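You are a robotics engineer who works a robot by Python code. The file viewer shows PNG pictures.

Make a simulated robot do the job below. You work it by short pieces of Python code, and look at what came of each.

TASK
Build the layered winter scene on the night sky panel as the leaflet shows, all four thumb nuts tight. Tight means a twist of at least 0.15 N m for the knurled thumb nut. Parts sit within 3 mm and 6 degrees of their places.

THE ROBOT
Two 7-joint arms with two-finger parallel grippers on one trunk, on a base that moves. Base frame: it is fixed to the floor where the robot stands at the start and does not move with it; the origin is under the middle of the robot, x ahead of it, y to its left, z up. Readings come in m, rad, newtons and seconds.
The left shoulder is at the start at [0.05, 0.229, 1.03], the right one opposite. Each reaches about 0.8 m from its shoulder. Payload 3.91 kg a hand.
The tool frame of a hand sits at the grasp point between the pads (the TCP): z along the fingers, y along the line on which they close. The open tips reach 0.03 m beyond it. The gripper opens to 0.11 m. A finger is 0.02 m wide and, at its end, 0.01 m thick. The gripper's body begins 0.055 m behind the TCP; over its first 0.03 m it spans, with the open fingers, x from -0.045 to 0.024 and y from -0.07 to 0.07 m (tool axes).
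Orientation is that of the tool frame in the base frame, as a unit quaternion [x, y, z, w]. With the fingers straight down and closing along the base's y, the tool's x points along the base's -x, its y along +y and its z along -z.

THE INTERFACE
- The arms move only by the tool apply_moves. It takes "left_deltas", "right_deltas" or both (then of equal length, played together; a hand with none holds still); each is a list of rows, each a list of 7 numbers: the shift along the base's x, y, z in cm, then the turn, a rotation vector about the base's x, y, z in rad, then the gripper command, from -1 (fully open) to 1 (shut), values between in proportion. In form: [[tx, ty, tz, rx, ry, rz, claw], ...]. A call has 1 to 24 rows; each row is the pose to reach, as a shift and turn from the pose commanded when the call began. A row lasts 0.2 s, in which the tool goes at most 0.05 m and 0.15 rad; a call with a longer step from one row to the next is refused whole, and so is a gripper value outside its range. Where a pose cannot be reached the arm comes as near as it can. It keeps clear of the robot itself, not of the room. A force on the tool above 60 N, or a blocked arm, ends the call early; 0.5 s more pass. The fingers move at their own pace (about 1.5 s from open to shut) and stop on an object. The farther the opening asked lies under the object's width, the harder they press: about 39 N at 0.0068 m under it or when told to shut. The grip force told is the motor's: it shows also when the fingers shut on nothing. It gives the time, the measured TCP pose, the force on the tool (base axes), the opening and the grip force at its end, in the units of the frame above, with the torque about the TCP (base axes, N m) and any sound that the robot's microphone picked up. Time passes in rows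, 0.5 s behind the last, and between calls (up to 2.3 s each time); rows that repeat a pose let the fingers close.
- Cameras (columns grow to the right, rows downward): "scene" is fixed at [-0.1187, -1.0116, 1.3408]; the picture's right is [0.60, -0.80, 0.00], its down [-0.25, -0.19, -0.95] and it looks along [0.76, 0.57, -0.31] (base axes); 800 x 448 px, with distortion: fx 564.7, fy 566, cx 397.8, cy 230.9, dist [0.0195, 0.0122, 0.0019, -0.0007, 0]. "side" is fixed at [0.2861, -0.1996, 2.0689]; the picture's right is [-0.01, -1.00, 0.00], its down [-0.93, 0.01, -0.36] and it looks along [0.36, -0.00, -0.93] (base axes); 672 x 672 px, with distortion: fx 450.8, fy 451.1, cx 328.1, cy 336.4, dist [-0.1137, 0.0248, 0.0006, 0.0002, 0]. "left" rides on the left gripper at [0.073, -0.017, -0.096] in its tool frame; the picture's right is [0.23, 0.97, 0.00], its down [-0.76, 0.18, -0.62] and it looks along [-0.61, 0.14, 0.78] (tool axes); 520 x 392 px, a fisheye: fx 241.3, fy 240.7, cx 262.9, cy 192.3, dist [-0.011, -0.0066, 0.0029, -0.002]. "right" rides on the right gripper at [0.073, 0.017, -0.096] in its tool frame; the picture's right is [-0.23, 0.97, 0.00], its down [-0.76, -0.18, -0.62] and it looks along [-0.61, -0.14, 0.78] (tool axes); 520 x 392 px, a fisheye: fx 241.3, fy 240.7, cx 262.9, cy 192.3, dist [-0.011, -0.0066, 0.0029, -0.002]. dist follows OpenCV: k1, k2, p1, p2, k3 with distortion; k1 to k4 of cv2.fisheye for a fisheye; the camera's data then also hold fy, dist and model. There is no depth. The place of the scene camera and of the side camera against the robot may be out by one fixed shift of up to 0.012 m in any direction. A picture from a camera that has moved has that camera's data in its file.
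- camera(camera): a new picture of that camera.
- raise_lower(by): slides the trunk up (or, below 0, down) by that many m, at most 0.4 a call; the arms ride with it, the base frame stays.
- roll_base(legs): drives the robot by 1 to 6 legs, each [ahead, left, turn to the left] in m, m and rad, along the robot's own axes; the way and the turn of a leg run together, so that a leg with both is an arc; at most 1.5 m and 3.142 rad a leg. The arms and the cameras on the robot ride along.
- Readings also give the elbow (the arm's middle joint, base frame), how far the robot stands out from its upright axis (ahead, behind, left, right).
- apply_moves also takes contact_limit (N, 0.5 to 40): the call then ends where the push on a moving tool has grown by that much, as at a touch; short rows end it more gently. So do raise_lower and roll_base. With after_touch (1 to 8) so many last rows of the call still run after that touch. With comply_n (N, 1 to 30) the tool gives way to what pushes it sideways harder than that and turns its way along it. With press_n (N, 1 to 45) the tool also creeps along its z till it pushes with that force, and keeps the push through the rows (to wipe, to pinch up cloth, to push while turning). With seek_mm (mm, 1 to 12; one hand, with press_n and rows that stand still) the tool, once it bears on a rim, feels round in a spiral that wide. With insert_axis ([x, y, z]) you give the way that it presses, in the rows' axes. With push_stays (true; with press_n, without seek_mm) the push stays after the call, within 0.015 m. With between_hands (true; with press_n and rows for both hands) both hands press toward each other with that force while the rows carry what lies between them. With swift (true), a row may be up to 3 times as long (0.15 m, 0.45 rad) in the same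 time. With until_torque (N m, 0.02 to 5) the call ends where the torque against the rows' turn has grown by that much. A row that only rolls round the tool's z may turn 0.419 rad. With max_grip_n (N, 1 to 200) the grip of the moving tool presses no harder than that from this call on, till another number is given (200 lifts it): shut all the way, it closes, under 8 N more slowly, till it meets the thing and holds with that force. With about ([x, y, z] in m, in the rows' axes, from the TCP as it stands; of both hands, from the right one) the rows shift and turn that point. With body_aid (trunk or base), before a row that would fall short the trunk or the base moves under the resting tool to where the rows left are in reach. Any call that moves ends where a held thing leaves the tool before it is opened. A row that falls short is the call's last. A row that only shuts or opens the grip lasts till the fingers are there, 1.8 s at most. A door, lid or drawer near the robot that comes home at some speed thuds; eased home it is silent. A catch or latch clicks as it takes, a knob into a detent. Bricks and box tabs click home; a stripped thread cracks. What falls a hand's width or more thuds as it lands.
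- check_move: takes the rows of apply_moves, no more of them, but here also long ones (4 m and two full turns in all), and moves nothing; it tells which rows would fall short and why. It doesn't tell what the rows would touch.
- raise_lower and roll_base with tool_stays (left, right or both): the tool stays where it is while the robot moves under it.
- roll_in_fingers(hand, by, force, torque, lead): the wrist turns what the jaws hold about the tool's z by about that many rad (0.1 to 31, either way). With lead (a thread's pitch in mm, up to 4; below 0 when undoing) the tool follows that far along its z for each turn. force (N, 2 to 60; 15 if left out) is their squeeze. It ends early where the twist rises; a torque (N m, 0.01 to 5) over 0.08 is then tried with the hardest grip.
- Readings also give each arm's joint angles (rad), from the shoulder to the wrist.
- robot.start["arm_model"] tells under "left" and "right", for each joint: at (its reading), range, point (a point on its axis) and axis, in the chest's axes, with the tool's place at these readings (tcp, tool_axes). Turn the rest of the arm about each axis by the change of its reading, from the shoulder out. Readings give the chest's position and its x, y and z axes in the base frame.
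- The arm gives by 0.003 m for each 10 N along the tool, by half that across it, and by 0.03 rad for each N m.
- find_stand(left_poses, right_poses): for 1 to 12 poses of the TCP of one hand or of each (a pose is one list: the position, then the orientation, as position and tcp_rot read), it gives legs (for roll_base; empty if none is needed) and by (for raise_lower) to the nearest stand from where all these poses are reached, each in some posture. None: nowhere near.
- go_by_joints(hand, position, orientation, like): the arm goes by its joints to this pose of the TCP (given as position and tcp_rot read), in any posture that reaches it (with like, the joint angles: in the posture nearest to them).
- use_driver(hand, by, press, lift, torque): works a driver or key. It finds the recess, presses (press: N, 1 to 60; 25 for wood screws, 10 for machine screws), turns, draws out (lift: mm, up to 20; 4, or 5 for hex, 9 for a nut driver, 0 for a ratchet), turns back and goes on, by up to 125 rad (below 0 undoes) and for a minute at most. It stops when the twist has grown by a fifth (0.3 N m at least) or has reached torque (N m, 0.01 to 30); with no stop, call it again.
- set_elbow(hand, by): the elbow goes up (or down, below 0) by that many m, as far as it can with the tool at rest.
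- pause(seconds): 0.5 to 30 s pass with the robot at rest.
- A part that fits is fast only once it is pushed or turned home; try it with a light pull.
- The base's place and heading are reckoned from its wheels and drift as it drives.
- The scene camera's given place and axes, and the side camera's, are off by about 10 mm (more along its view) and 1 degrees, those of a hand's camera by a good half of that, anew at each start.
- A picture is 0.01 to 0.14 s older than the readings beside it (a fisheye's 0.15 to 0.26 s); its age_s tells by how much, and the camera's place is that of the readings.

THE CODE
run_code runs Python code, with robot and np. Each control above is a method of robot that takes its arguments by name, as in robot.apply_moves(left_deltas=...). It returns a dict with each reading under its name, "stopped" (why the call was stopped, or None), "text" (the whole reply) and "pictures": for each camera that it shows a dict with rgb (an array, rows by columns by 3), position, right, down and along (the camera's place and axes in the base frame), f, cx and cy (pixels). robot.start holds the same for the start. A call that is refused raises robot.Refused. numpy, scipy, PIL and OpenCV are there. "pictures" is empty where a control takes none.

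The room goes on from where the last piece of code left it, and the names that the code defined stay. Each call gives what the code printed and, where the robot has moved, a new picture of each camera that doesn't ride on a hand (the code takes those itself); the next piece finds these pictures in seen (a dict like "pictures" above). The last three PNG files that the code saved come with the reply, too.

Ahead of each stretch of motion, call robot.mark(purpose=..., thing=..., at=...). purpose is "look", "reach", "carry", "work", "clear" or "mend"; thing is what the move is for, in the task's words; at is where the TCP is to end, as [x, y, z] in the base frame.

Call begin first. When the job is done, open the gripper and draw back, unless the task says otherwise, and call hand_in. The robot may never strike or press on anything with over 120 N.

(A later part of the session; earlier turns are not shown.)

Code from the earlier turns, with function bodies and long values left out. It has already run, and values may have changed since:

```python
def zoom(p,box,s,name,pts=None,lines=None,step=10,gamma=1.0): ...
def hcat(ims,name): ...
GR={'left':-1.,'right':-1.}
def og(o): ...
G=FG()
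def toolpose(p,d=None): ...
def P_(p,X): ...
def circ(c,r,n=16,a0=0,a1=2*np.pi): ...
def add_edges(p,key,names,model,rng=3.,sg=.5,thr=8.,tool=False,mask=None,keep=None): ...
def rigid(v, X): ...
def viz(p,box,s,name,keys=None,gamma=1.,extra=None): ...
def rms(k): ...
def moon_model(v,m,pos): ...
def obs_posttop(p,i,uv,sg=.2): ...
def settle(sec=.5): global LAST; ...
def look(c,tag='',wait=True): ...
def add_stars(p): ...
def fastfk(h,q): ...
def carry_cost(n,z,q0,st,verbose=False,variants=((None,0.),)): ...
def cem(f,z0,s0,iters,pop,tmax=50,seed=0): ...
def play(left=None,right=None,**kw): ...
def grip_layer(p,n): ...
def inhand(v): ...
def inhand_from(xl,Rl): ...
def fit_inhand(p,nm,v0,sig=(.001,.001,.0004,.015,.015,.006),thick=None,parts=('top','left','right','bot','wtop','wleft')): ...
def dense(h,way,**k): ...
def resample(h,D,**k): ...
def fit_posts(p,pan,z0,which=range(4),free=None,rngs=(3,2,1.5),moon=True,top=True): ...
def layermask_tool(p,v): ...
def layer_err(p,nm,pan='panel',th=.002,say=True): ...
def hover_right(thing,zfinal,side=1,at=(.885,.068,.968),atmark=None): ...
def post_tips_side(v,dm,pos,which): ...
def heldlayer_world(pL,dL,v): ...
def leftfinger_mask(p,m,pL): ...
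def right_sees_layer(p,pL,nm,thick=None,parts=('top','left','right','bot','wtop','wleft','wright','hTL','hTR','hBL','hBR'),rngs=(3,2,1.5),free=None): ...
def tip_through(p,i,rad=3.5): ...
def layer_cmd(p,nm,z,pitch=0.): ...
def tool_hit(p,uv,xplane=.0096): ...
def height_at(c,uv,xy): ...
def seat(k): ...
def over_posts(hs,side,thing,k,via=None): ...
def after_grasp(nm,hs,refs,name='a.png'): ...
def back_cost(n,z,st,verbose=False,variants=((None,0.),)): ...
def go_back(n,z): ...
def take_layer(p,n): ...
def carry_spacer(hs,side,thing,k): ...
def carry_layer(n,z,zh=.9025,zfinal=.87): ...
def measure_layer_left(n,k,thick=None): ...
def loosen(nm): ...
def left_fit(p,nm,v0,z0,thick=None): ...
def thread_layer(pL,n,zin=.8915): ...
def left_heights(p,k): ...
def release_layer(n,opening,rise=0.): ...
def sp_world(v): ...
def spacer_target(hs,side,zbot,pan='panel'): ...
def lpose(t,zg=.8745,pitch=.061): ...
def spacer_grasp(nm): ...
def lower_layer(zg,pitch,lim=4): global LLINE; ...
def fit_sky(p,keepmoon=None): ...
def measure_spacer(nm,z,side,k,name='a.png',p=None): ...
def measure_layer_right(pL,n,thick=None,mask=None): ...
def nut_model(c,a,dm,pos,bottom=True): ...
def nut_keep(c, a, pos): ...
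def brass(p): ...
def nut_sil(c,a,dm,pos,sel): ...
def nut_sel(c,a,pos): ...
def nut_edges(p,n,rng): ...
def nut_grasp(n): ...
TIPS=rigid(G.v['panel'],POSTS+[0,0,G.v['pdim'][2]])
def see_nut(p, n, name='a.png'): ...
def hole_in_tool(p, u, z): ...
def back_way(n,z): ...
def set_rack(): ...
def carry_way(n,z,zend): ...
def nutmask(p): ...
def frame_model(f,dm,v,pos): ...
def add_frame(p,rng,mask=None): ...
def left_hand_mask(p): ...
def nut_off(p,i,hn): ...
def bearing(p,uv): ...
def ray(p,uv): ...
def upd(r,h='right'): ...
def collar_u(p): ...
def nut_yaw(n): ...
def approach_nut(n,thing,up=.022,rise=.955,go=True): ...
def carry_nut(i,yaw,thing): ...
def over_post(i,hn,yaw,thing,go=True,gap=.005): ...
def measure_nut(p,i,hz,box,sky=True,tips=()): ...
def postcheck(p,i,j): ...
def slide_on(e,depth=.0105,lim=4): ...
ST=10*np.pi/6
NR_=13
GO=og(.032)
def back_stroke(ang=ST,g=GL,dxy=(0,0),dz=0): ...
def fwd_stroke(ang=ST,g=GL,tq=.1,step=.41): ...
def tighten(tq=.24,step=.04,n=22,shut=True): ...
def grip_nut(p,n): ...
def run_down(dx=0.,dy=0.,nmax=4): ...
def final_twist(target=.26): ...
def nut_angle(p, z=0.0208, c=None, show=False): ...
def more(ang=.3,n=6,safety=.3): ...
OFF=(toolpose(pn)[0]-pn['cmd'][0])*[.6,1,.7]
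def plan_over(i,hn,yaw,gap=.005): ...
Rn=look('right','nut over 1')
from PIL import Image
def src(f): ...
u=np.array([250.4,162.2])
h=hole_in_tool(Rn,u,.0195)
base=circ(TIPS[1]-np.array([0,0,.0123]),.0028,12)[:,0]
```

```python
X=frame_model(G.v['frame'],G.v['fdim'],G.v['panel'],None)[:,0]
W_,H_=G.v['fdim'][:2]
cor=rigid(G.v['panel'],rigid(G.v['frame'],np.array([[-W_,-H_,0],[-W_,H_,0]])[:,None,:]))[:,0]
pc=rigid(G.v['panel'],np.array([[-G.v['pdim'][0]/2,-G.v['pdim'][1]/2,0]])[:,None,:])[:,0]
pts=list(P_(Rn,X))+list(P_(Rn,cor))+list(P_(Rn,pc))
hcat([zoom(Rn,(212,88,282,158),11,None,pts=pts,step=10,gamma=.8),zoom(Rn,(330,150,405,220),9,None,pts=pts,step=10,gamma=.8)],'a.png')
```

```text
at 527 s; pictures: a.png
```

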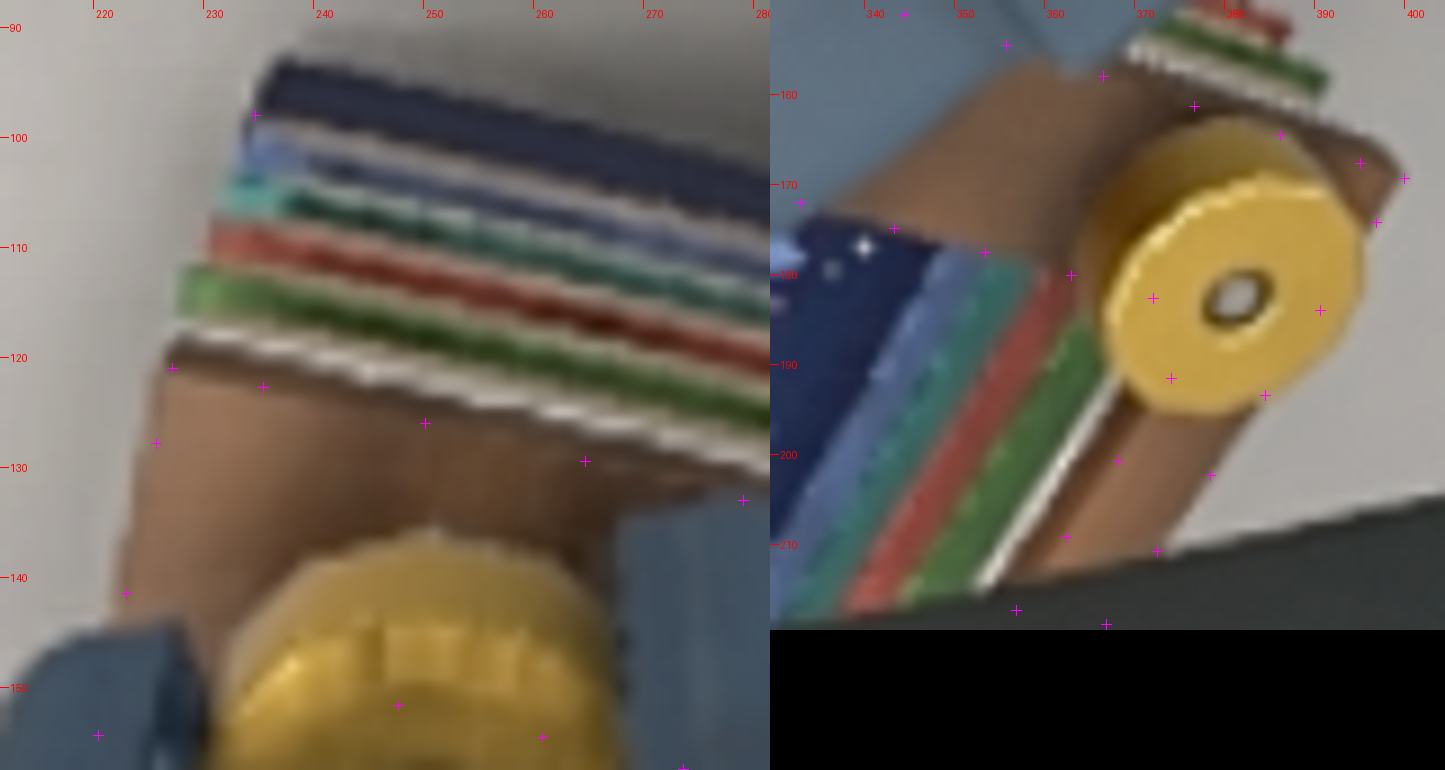

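```python
for rng in (1.3,1.1):
    add_frame(Rn,rng); G.solve(free=[Rn['pn']],it=3)
    print(rms((Rn['id'],'frame')), P_(Rn,TIPS[0]))
    e=nut_off(Rn,1,h)
X=frame_model(G.v['frame'],G.v['fdim'],G.v['panel'],None)[:,0]
pts=list(P_(Rn,X))+list(P_(Rn,cor))+list(P_(Rn,pc))+list(P_(Rn,base))
hcat([zoom(Rn,(212,88,282,158),11,None,pts=pts,step=10,gamma=.8),viz(Rn,(200,80,410,250),4,None,keys=['frame'],extra=P_(Rn,TIPS))],'a.png')
print(h, Rn['x0']-Rn['cmd'][0], OFF)
```

```text
(11, 0.88) [[381.2748 182.5988]]
collar-tip mm [-0.78  0.35  3.08] tool-cmd [ 0.16  0.7  -0.08] sd [0.26 0.47 0.51 1.76 1.45 2.17]
(11, 0.89) [[381.276  182.5971]]
collar-tip mm [-0.77  0.35  3.08] tool-cmd [ 0.16  0.7  -0.09] sd [0.26 0.47 0.51 1.76 1.45 2.17]
[ 0.0002 -0.0001  0.0195] [0.0006 0.0003 0.0005] [0.0008 0.0003 0.0013]
at 527 s; pictures: a.png
```

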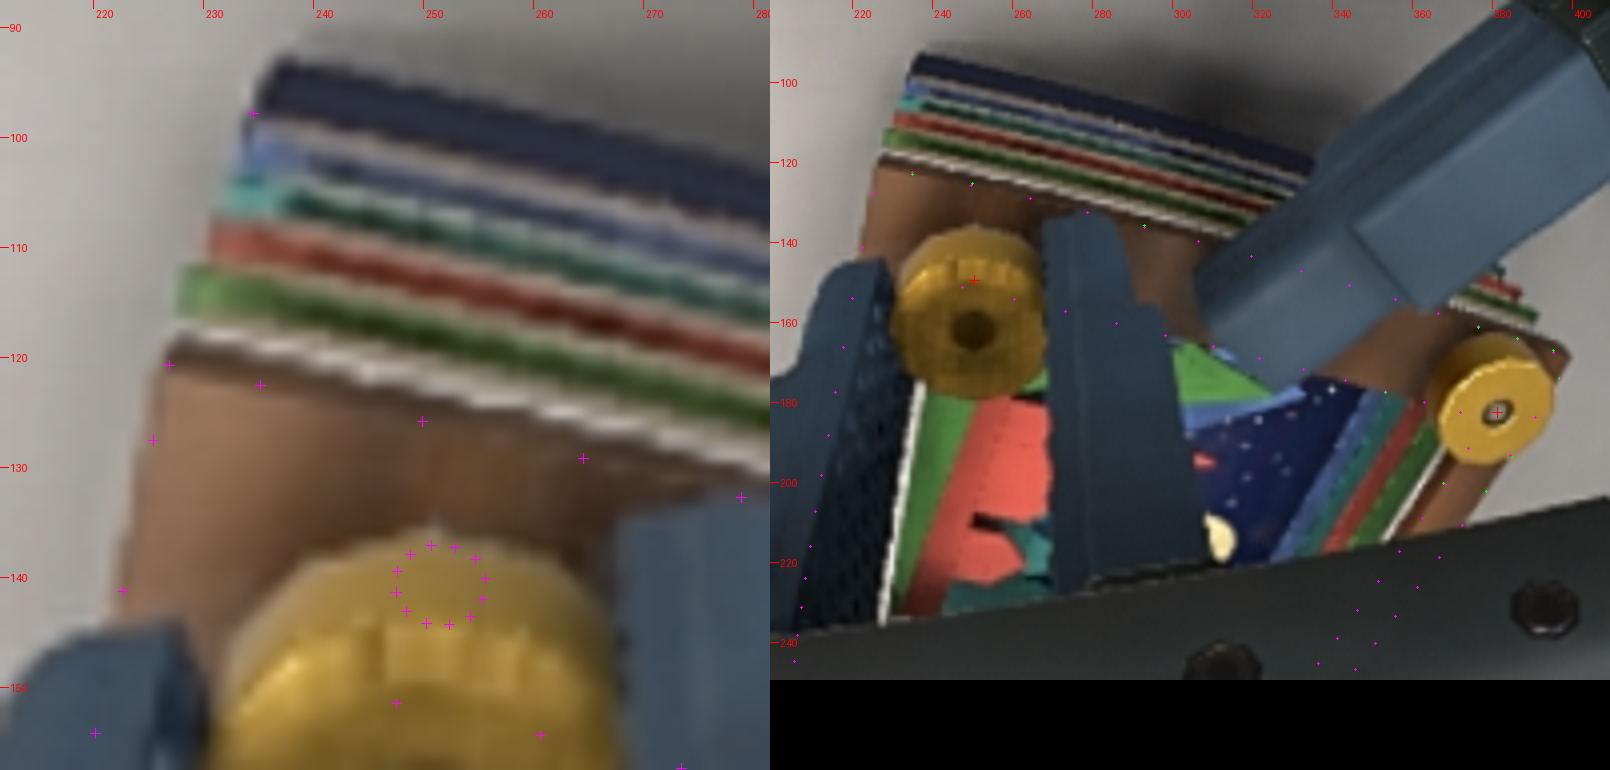

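```python
for f in (back_stroke,fwd_stroke,run_down,tighten,more): src(f)
e=np.array([-.00065,.00045,.0031])
out=slide_on(e)
r=out[0]; print(r['stopped'],LAST['right_position'],LAST['right_contact_force'],LAST['left_mean force'] if 'left_mean force' in LAST else LAST['left_contact_force'])
p=look('right','nut on 1')
zoom(p,(190,80,410,250),5,'a.png',step=20)
```

```text
back_stroke (ang=5.235987755982989, g=0.6036363636363636, dxy=(0, 0), dz=0) 
 
 int np ceil ang 0.41 / ()1 ()1 =>n 0 0 0 0 0 0 GO range 1 n 1 + ()2 k =>k, dxy 0 [] 100 * k * n / dxy 1 [] 100 * k * n / dz 100 * k * n / 0 0 ang, k * n / GO =>k + =>rows 
 rows, rows -1 [] None 6 GO + rows -1 [] None 6 g + += =>rows 
 robot apply_moves rows ('right_deltas',) ()1 =>r upd r ()1 g GR 'right' =>None r 
 
 =>k
fwd_stroke (ang=5.235987755982989, g=0.6036363636363636, tq=0.1, step=0.41) 
 
 int np ceil ang, step / ()1 ()1 =>n range 1 n 1 + ()2 k =>k 0 0 -0.1 ang * 2 np pi * / k * n / 0 0 ang k * n / g =>rows =>k 
 LAST 'right_joint angles' [] 6 [] =>q0 robot apply_moves rows, tq ('right_deltas', 'until_torque') ()2 =>r upd r ()1 print 'turned' round r 'right_joint angles' [] 6 [] q0 - 2 ()2 ()2 r 
 
 =>k
run_down (dx=0.0, dy=0.0, nmax=4) 
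 
 range nmax ()1 =>k 
 back_stroke k 0 bool(==) dx, dy (0, 0) k 0 bool(==) 0.0008 0.0004 ('dxy', 'dz') ()2 =>r, r 'stopped' [] 
 fwd_stroke ()0 =>r 
 r 'stopped' [] 
 r 
 
 r
tighten (tq=0.24, step=0.04, n=22, shut=True) 
 
 LAST 'right_joint angles' [] 6 [] =>q0 
 shut (0, 0, 0, 0, 0, 0, 1.0) range 1 n 1 + ()2 k =>k 0 0 0 0 0 step k * 1.0 =>k + =>rows 
 robot apply_moves rows, tq ('right_deltas', 'until_torque') ()2 =>r upd r ()1 1.0 GR 'right' =>None print 'turned' round r 'right_joint angles' [] 6 [] q0 - 3 ()2 'twist now' r 'right_wrist_torque' [] 2 [] ()4 r 
 
 =>k
more (ang=0.3, n=6, safety=0.3) 
 
 tighten safety, ang n / n False ('tq', 'step', 'n', 'shut') ()4 =>r, r
t 529.3 stopped None chest z 1.1367
  right [ 0.8067 -0.0013  0.9184] err mm [-0.5 -0.4  1.3] mrad [ 5.7  1.7 -2.6] F [0.6, 0.3, 2.3] T [0.02, 0.06, -0.11] open 0.0225 39.2 
     q [1.447, 0.616, -1.506, 1.773, -1.669, 1.58, -2.428] elb [0.7071, -0.2791, 1.1071]
  * left_still pressing with 10
  * right joints allow a turn about the tool's z of [5.585, -0.524]
None [0.8067, -0.0013, 0.9184] [0.6, 0.3, 2.3] [-0.2, 0.4, 9.9]
at 530 s; pictures: scene, side, a.png
```

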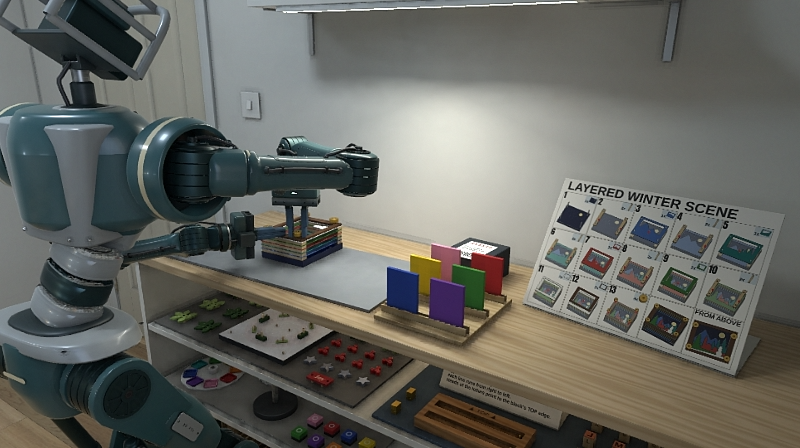

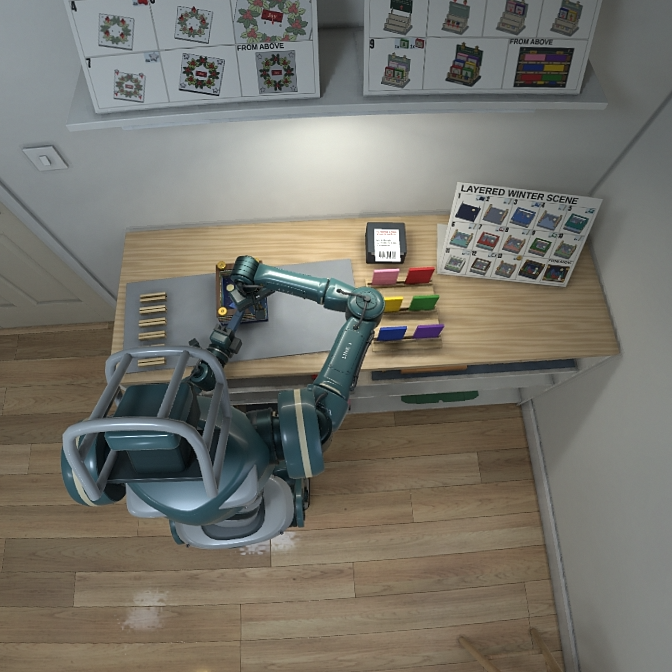

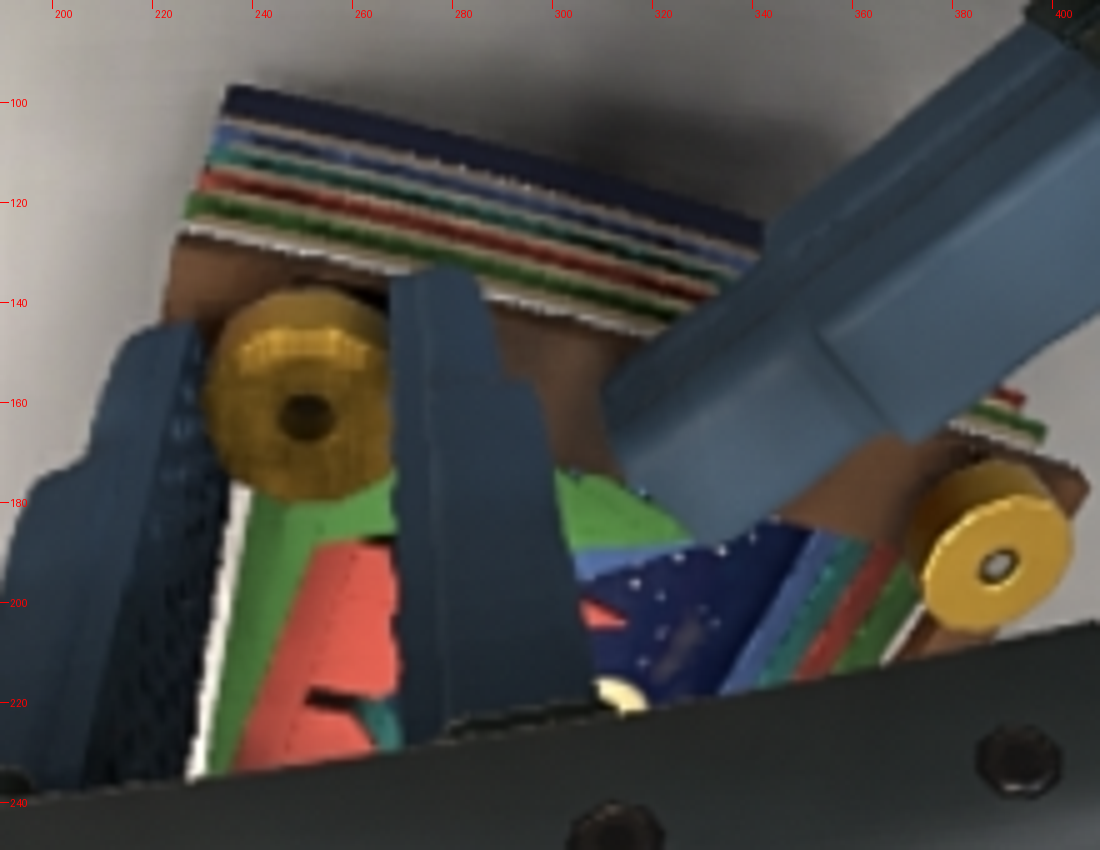

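```python
print(LAST['right_wrist_torque'],LAST['right_opening'],LAST.get('right_mean force'),LAST['right_position'],GO,(1-GO)/2*.11)
hcat([zoom(Rn,(228,130,272,184),14,None,step=10,gamma=.6),zoom(p,(228,130,272,184),14,None,step=10,gamma=.6)],'a.png')
```

```text
[0.07, 0.07, -0.13] 0.0225 [0.45, 0.4, 2.9] [0.8067, -0.0013, 0.9184] 0.4181818181818182 0.032
at 530 s; pictures: a.png
```

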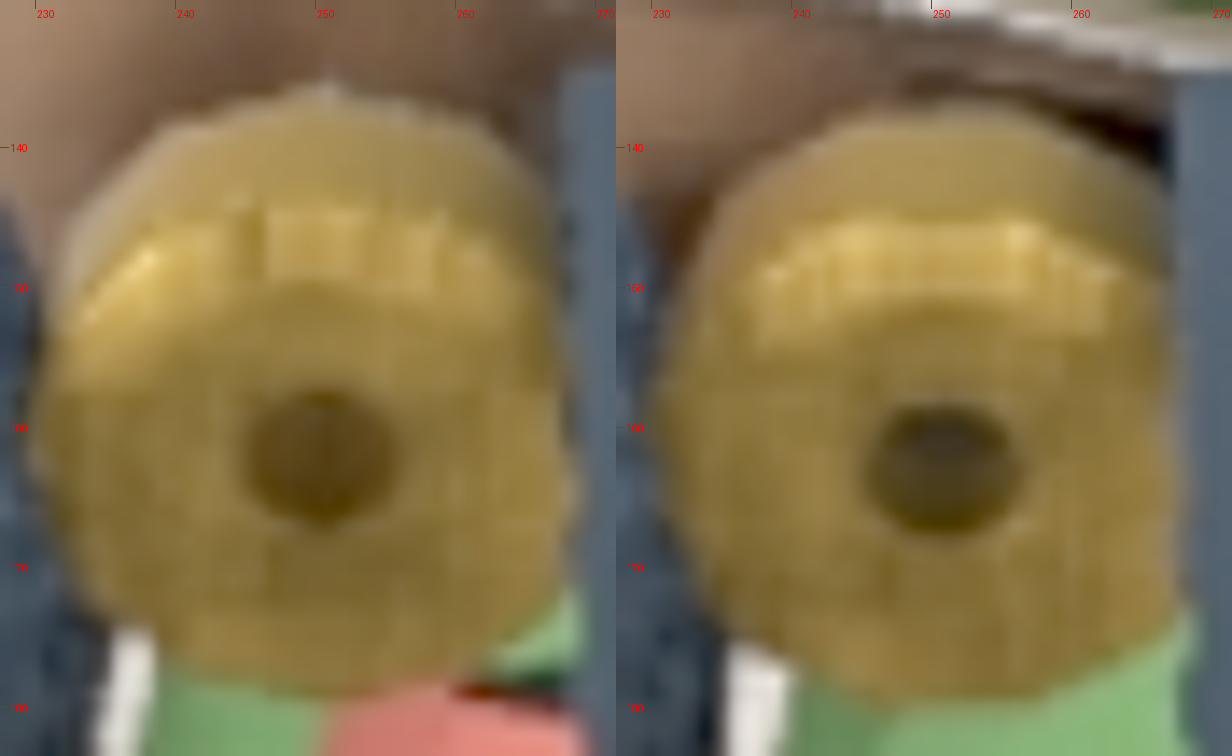

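```python
robot.mark(purpose='work',thing='fourth thumb nut',at=[0.8067,-0.0013,0.916])
q0=LAST['right_joint angles'][6]
rows=[[0,0,0,0,0,0,1.]]+[[0,0,0,0,0,-ST*k/NR_,1.] for k in range(1,NR_+1)]
r=robot.apply_moves(right_deltas=rows,press_n=3,until_torque=.22); upd(r)
print('turned',r['right_joint angles'][6]-q0); print(r['text'][:1500])
```

```text
t 533.5 stopped None chest z 1.1366
  right [ 0.8064 -0.0004  0.9163] err mm [-0.8  0.5 -0.8] mrad [  -4.    -1.2 1050.4] F [2.2, -0.4, 2.1] T [-0.02, 0.09, 0.04] open 0.0223 39.0 
     q [1.229, 0.576, -1.229, 1.773, -1.826, 1.77, 2.777] elb [0.6963, -0.2744, 1.0533]
  * left_still pressing with 10
  * right joints allow a turn about the tool's z of [0.349, -5.76]
turned 5.205
time_s: 533.5
left_position: [0.7747, 0.0559, 0.8955]
left_tcp_rot: [0.605, 0.4, 0.379, 0.575]
left_contact_force: [-0.4, 1.3, 9.8]
left_still pressing with: 10
left_wrist_torque: [-0.16, -0.25, 0.05]
left_opening: 0.0001
left_finger_force: 26.3
left_joint angles: [0.312, 0.309, -1.112, 1.962, -0.771, -0.707, -0.435]
left_elbow: [0.4478, 0.3828, 0.8556]
right_position: [0.8064, -0.0004, 0.9163]
right_tcp_rot: [0.727, -0.686, 0.002, 0.0]
right_contact_force: [2.2, -0.4, 2.1]
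right_wrist_torque: [-0.02, 0.09, 0.04]
right_opening: 0.0223
right_finger_force: 39.0
right_joint angles: [1.229, 0.576, -1.229, 1.773, -1.826, 1.77, 2.777]
right_elbow: [0.6963, -0.2744, 1.0533]
right joints allow a turn about the tool's z of: [0.349, -5.76]
trunk travel left (down, up): [-0.36, 0.143]
robot x, y, heading: [0.3398, 0.0592, 0.138]
stands out: [0.51, 0.295, 0.369, 0.449]
chest position: [0.3412, 0.0601, 1.1366]
chest axes: [[0.9902, 0.1395, 0.0007], [-0.1395, 0.9902, -0.0002], [-0.0007, 0.0001, 1.0]]
at 534 s; pictures: scene, side
```

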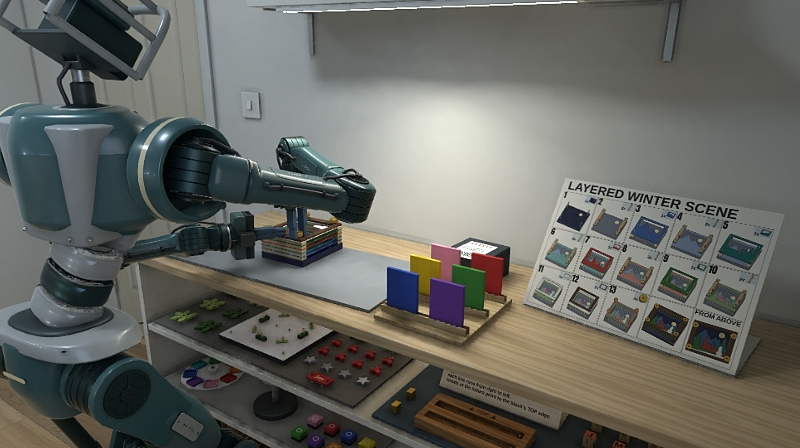

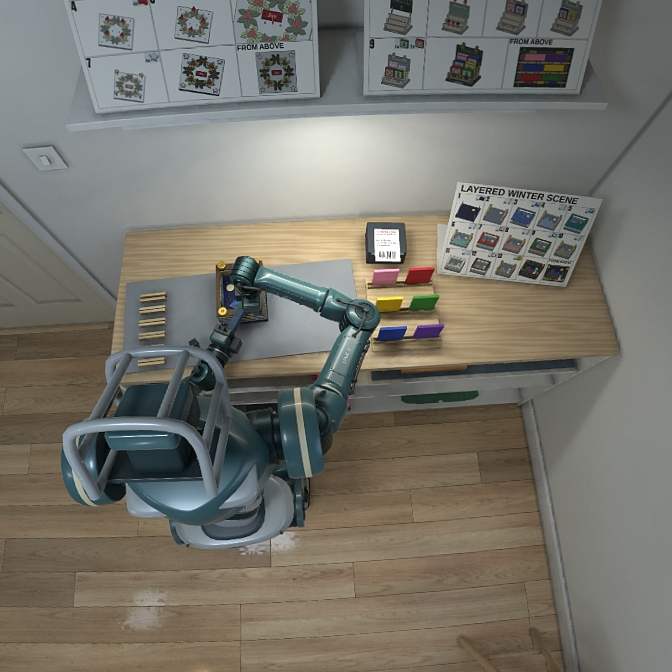

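```python
tot=5.205
for k in range(3):
    r=back_stroke(dxy=(.0005,0) if k==0 else (0,0),dz=.002 if k==0 else .0006)
    if r['stopped']: print('back stopped',r['stopped']); break
    q0=LAST['right_joint angles'][6]
    r=fwd_stroke(); tot+=r['right_joint angles'][6]-q0
    if r['stopped']: break
print(tot,r['stopped'])
```

```text
t 537.5 stopped None chest z 1.1399
  right [0.807  0.0001 0.9174] err mm [0.6 0.5 1.1] mrad [    8.5    -0.1 -1046.7] F [-0.9, 2.6, 0.5] T [0.03, 0.03, -0.03] open 0.0242 13.6 
     q [1.422, 0.616, -1.484, 1.777, -1.693, 1.592, -2.428] elb [0.707, -0.2838, 1.1016]
  * left_mean force [0.22, -0.24, 10.25]
  * left_still pressing with 10
  * right_mean force [-0.05, 0.33, 0.05]
  * right joints allow a turn about the tool's z of [5.585, -0.524]
t 540.5 stopped None chest z 1.139
  right [ 0.808  -0.0008  0.9168] err mm [ 1.  -0.9 -0.6] mrad [  -1.9   -0.1 1045.2] F [-2.0, 0.9, -0.8] T [0.02, 0.02, 0.01] open 0.0237 13.3 
     q [1.232, 0.579, -1.239, 1.77, -1.819, 1.759, 2.775] elb [0.6982, -0.2773, 1.0554]
  * left_still pressing with 10
  * right joints allow a turn about the tool's z of [0.349, -5.76]
turned 5.2
t 544.8 stopped None chest z 1.1404
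  right [ 0.8085 -0.0005  0.917 ] err mm [0.5 0.3 0.2] mrad [   -2.7     4.4 -1040.8] F [-0.2, 2.4, -0.4] T [0.03, 0.01, -0.03] open 0.024 11.3 
     q [1.431, 0.611, -1.497, 1.766, -1.681, 1.587, -2.436] elb [0.7065, -0.2822, 1.1017]
  * left_mean force [0.03, -0.1, 10.24]
  * left_still pressing with 10
  * right_mean force [0.01, 0.18, -0.16]
  * right joints allow a turn about the tool's z of [5.585, -0.524]
t 547.9 stopped None chest z 1.14
  right [ 0.8075 -0.0019  0.9167] err mm [-1.  -1.4 -0.3] mrad [   1.5   -0.4 1035.1] F [-2.3, -1.8, 0.0] T [-0.06, 0.04, 0.04] open 0.0226 6.0 
     q [1.223, 0.579, -1.23, 1.77, -1.827, 1.766, 2.775] elb [0.699, -0.2768, 1.0577]
  * left_still pressing with 10
  * right joints allow a turn about the tool's z of [0.349, -5.76]
turned 5.21
t 552.3 stopped None chest z 1.14
  right [ 0.8067 -0.0001  0.9176] err mm [-0.8  1.8  0.9] mrad [    0.1    -4.  -1037.6] F [-3.0, 0.1, 1.7] T [-0.03, 0.03, 0.01] open 0.024 11.4 
     q [1.417, 0.613, -1.478, 1.772, -1.693, 1.599, -2.435] elb [0.7047, -0.2818, 1.1038]
  * left_mean force [0.23, -0.35, 10.23]
  * left_still pressing with 10
  * right_mean force [-0.35, 0.02, 0.23]
  * right joints allow a turn about the tool's z of [5.585, -0.524]
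t 554.8 stopped stopped in row 10 (right hand): the torque grew by the amount asked; the commanded pose is now the measured one chest z 1.1386
  right [0.8085 0.001  0.9168] err mm [ 1.8  1.1 -0.8] mrad [  -0.9    3.2 2816.2] F [1.0, 0.7, 0.7] T [0.04, -0.01, -0.06] open 0.0232 10.7 
     q [1.312, 0.595, -1.342, 1.766, -1.763, 1.693, 1.016] elb [0.7027, -0.2787, 1.076]
  * left_still pressing with 10
  * right joints allow a turn about the tool's z of [2.094, -4.014]
  * stopped in row 10 (right hand) the torque grew by the amount asked; the commanded pose is now the measured one
turned 3.45
19.07 stopped in row 10 (right hand): the torque grew by the amount asked; the commanded pose is now the measured one
at 555 s; pictures: scene, side
```

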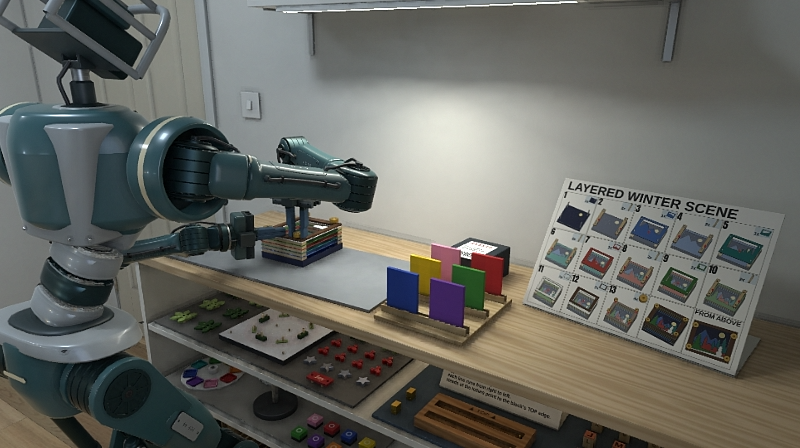

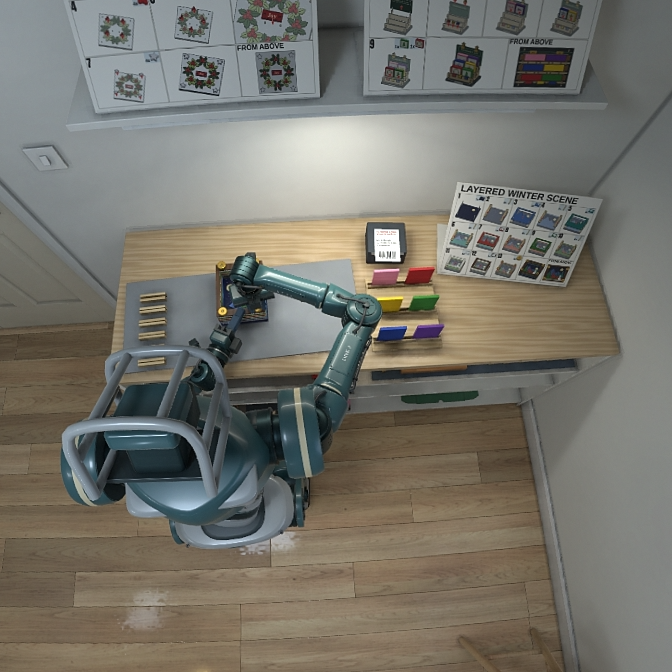

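```python
r=tighten(tq=.3,step=.05,n=21,shut=True)
print(r['text'][-700:] if 'sound' in r['text'] else '', r['right_wrist_torque'])
```

```text
t 561.5 stopped stopped in row 19 (right hand): the torque grew by the amount asked; the commanded pose is now the measured one chest z 1.1386
  right [ 0.8076 -0.0018  0.916 ] err mm [-0.9 -2.8 -0.8] mrad [  -2.7   -3.1 -842.7] F [1.4, -0.9, 0.0] T [0.04, -0.06, -0.15] open 0.0221 34.4 
     q [1.271, 0.586, -1.288, 1.766, -1.794, 1.731, 1.852] elb [0.6999, -0.2795, 1.0656]
  * left_still pressing with 10
  * right joints allow a turn about the tool's z of [1.222, -4.887]
  * stopped in row 19 (right hand) the torque grew by the amount asked; the commanded pose is now the measured one
turned 0.836 twist now -0.15
 [0.04, -0.06, -0.15]
at 562 s; pictures: scene, side
```

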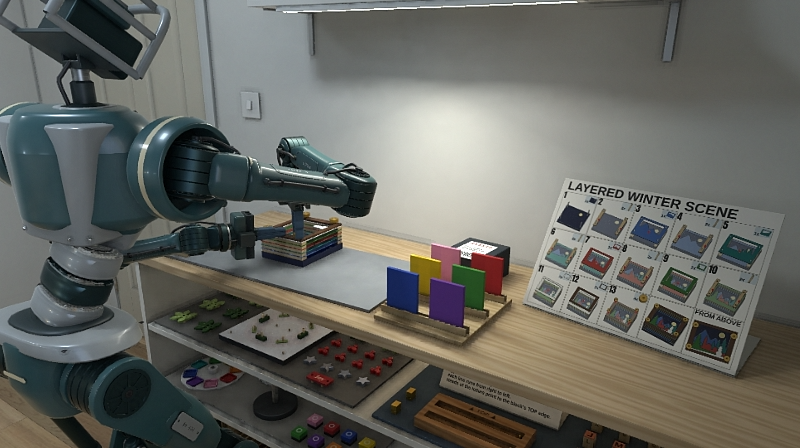

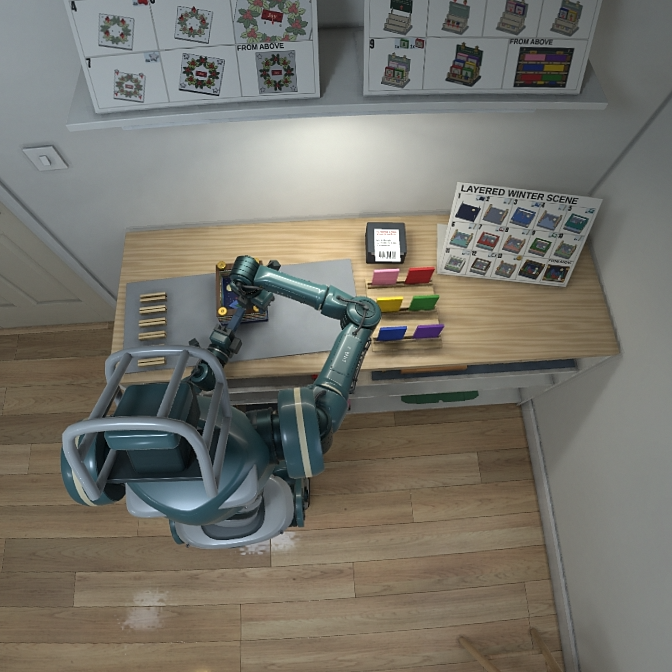

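```python
r=more(ang=.2,n=5,safety=.52)
print(r['right_wrist_torque'], [l for l in r['text'].split('\n') if 'sound' in l or 'heard' in l])
```

```text
t 563.6 stopped None chest z 1.1386
  right [ 0.8074 -0.0017  0.916 ] err mm [-0.2  0.1  0. ] mrad [  -2.6   -1.7 -175.8] F [-0.5, -2.2, -0.4] T [-0.01, 0.07, 0.37] open 0.022 34.3 
     q [1.262, 0.583, -1.278, 1.768, -1.801, 1.74, 2.026] elb [0.7008, -0.2758, 1.0626]
  * left_still pressing with 10
  * right joints allow a turn about the tool's z of [1.047, -5.061]
turned 0.174 twist now 0.37
[-0.01, 0.07, 0.37] []
at 564 s; pictures: scene, side
```

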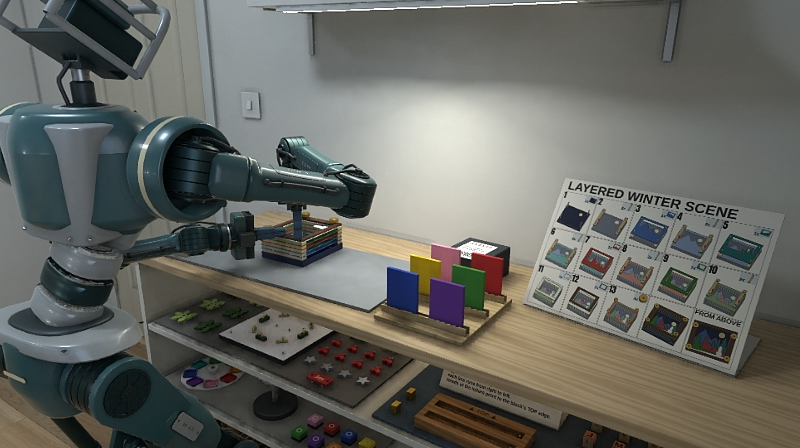

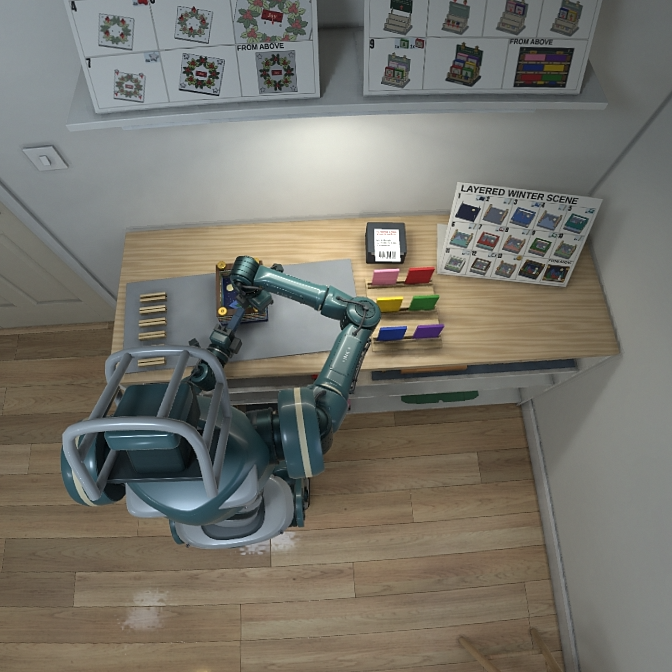

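```python
from scipy.spatial.transform import Rotation as Rot_
pr_=np.array(LAST['right_position']); Rr_=Rot_.from_quat(LAST['right_tcp_rot']).as_matrix()
pl_=np.array(LAST['left_position']); Rl_=Rot_.from_quat(LAST['left_tcp_rot']).as_matrix()
g36=og(.036)
# right: open, then straight up
rows1=[[0,0,0,0,0,0,g36],[0,0,.4,0,0,0,g36],[0,0,1.5,0,0,0,g36],[0,0,3.2,0,0,0,g36],[0,0,5.,0,0,0,og(.045)]]
# both: draw back
n=10
sm=lambda t:t*t*(3-2*t)
rowsR=[];rowsL=[]
for k in range(1,n+1):
    t=k/n; a=sm(t); b=1-(1-t)**2
    rowsR.append([-4*a,-13*a,6.5*b,0,0,0,float(og(.045)+(-1-og(.045))*min(1,t*1.3))])
    tl=max(0,(t-.1)/.9); al=sm(tl)
    zl=[.4,1.3,2.4,3.5,4.5,5.4,6.1,6.6,6.9,7.][k-1]
    rowsL.append([-11.5*al,7.5*al,zl,0,0,0,1. if k<5 else float(max(-1,1-2*(k-4)/5))])
chk=robot.check_move(left_deltas=rowsL,right_deltas=[[a[0],a[1],a[2]+5]+a[3:] for a in rowsR]); print(chk['text'][:400])
assert 'every row' in chk['text']
robot.mark(purpose='clear',thing='fourth thumb nut',at=[float(v) for v in pr_+[0,0,.05]])
r=robot.apply_moves(right_deltas=rows1); upd(r); GR['right']=og(.045); assert not r['stopped']
Pup=look('right','lifted',wait=False)
robot.mark(purpose='clear',thing='finished winter scene',at=[float(v) for v in pr_+[-.04,-.13,.115]])
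r=robot.apply_moves(left_deltas=rowsL,right_deltas=rowsR); print(r['text'])
Fr=robot.camera(camera='right')['pictures']['right']; Fl=robot.camera(camera='left')['pictures']['left']
Image.fromarray(Pup['rgb']).resize((1300,980),Image.LANCZOS).save('a.png')
Image.fromarray(Fr['rgb']).resize((1300,980),Image.LANCZOS).save('b.png')
Image.fromarray(Fl['rgb']).resize((1300,980),Image.LANCZOS).save('c.png')
```

```text
every row is in reach
t 565.5 stopped None chest z 1.1359
  right [ 0.8079 -0.0005  0.9673] err mm [ 0.5  1.2 51.3] mrad [ 10.4   4.4 -19.7] F [-0.1, 0.9, 0.4] T [0.01, -0.03, 0.04] open 0.0456 0.1 
     q [1.426, 0.595, -1.319, 1.766, -1.651, 1.759, 2.068] elb [0.7113, -0.2788, 1.102]
  * left_still pressing with 10
  * right joints allow a turn about the tool's z of [0.873, -5.061]
time_s: 568.7
left_position: [0.6605, 0.1307, 0.9596]
left_tcp_rot: [0.611, 0.404, 0.374, 0.569]
left_contact_force: [0.1, 0.0, 1.5]
left_wrist_torque: [0.02, -0.03, -0.03]
left_opening: 0.1099
left_finger_force: 0.0
left_joint angles: [0.136, 0.649, -1.131, 2.513, -0.745, -0.902, -0.531]
left_elbow: [0.3778, 0.4713, 0.8865]
right_position: [0.7683, -0.1299, 1.0315]
right_tcp_rot: [0.925, -0.379, -0.004, 0.004]
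right_contact_force: [-1.1, 0.7, 0.4]
right_wrist_torque: [-0.01, 0.0, 0.0]
right_opening: 0.11
right_finger_force: 0.1
right_joint angles: [1.531, 1.014, -1.237, 2.026, -1.45, 1.855, 1.944]
right_elbow: [0.6357, -0.3857, 1.1373]
left joints allow a turn about the tool's z of: [3.665, -0.873]
right joints allow a turn about the tool's z of: [1.047, -4.887]
trunk travel left (down, up): [-0.359, 0.144]
robot x, y, heading: [0.3398, 0.0592, 0.138]
stands out: [0.458, 0.295, 0.47, 0.55]
chest position: [0.3414, 0.06, 1.1386]
chest axes: [[0.9902, 0.1395, 0.0], [-0.1395, 0.9902, -0.0001], [0.0, 0.0, 1.0]]
at 569 s; pictures: scene, side, a.png, b.png, c.png
```

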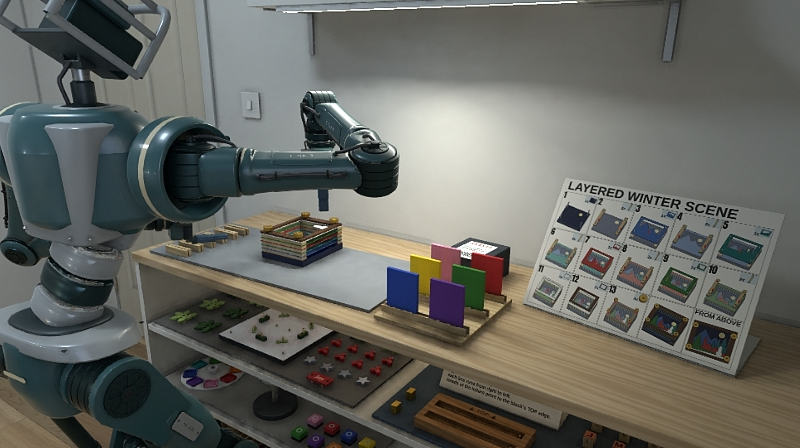

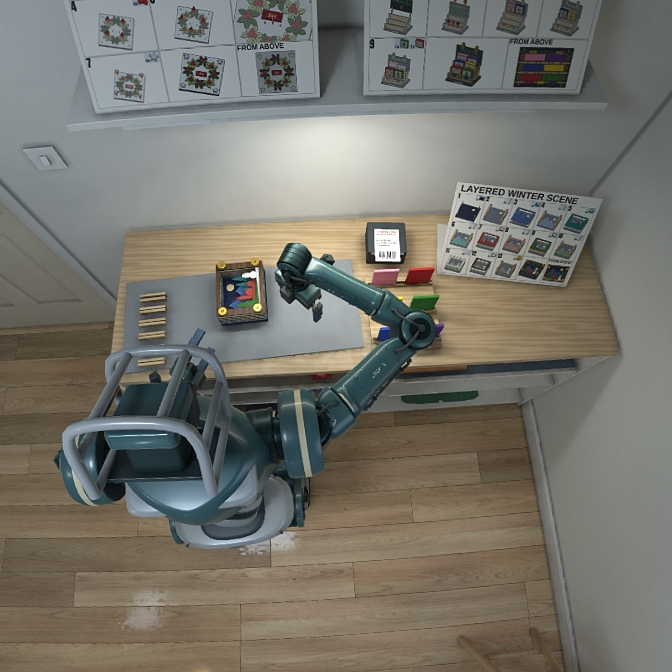

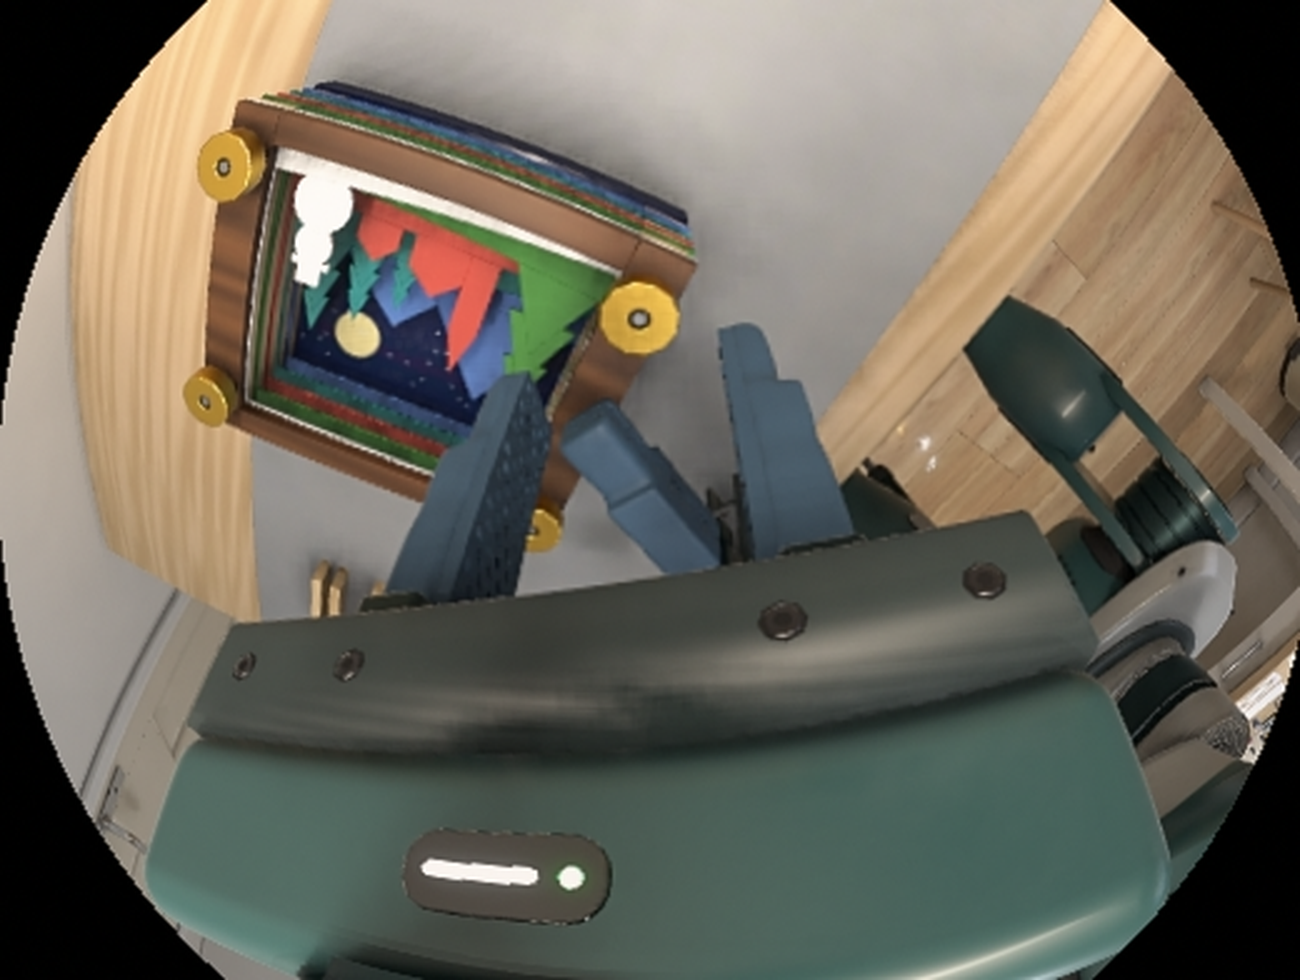

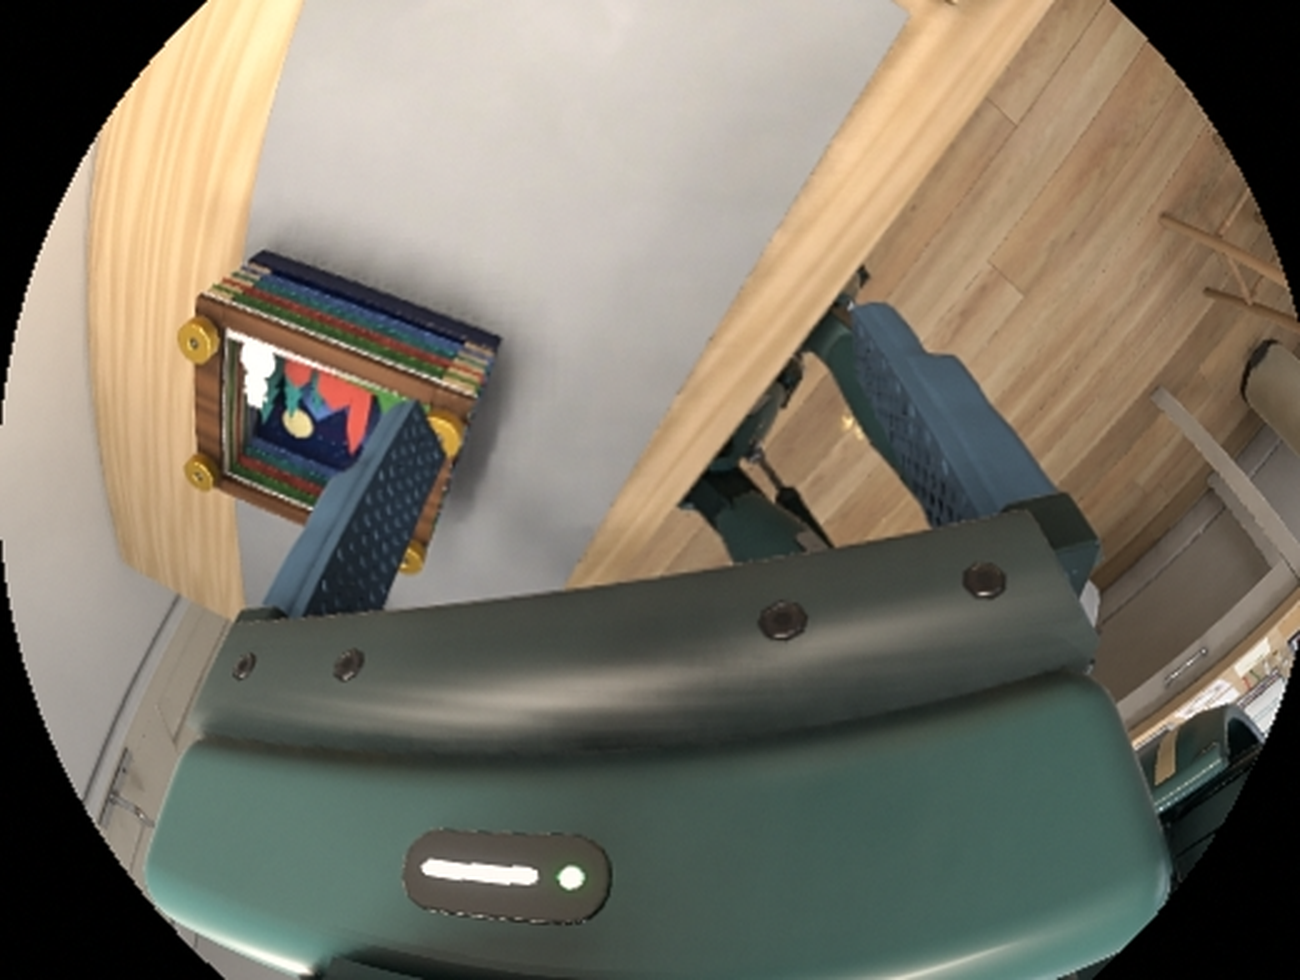

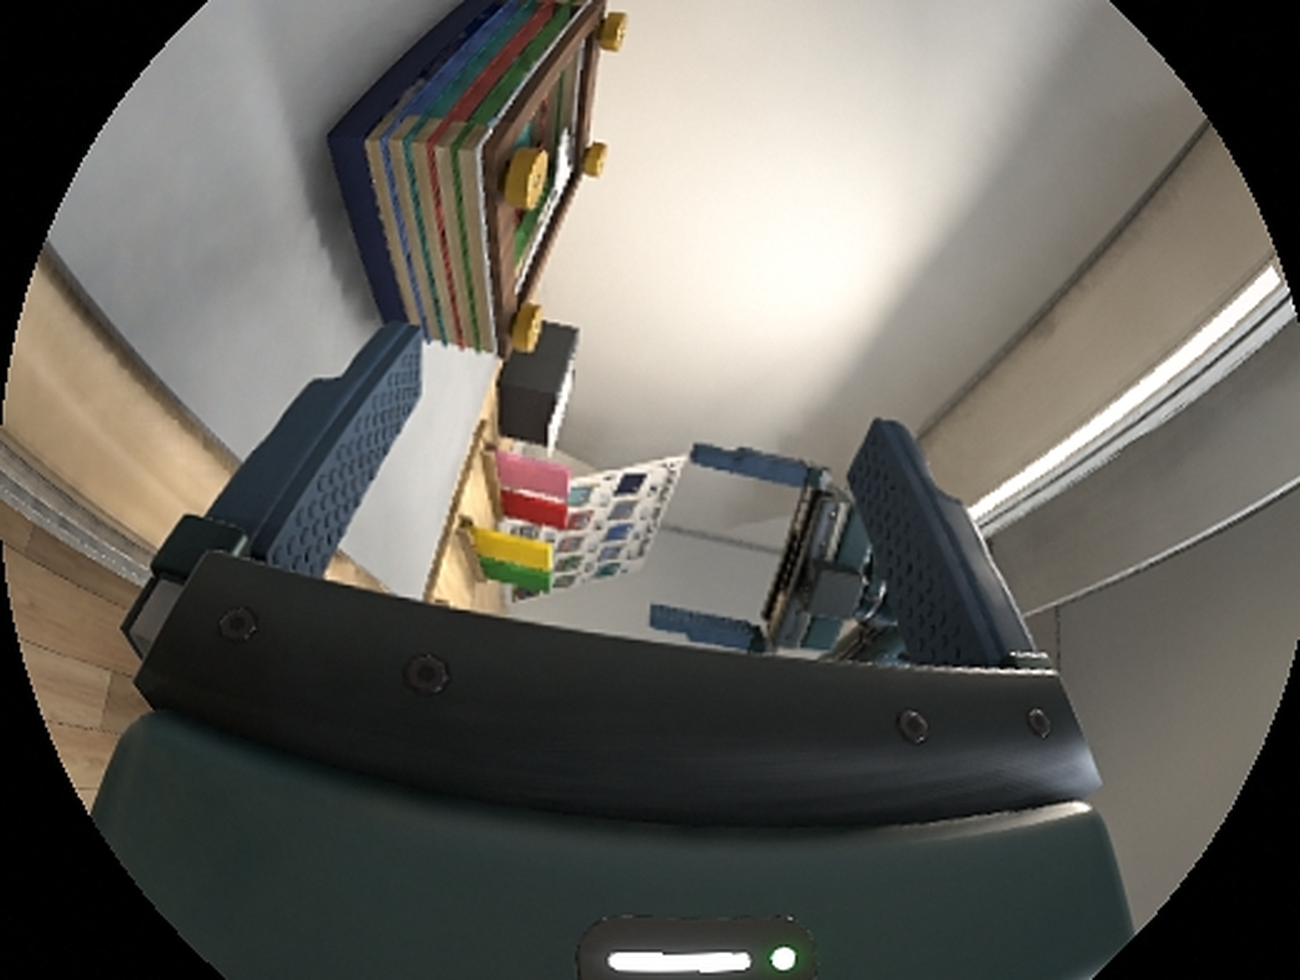

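```python
def avg(c,n=6): return np.mean([robot.camera(camera=c)['pictures'][c]['rgb'].astype(float) for _ in range(n)],0)
sc=avg('scene'); sd_=avg('side')
def crop(a,b,s,g=.75): 
    x=(np.clip(a[b[1]:b[3],b[0]:b[2]]/255,0,1)**g*255).astype(np.uint8); return Image.fromarray(x).resize(((b[2]-b[0])*s,(b[3]-b[1])*s),Image.LANCZOS)
hcat([crop(sc,(635,295,750,372),8),crop(sd_,(205,252,280,332),8).rotate(-90+6,Image.BICUBIC,expand=False)],'a.png')
crop(sc,(520,170,790,385),5).save('b.png')
hcat([crop(sc,(250,200,352,275),8),crop(Pup['rgb'].astype(float),(70,25,290,230),3,.9).rotate(200,Image.BICUBIC)],'c.png')
```

```text
at 569 s; pictures: a.png, b.png, c.png
```

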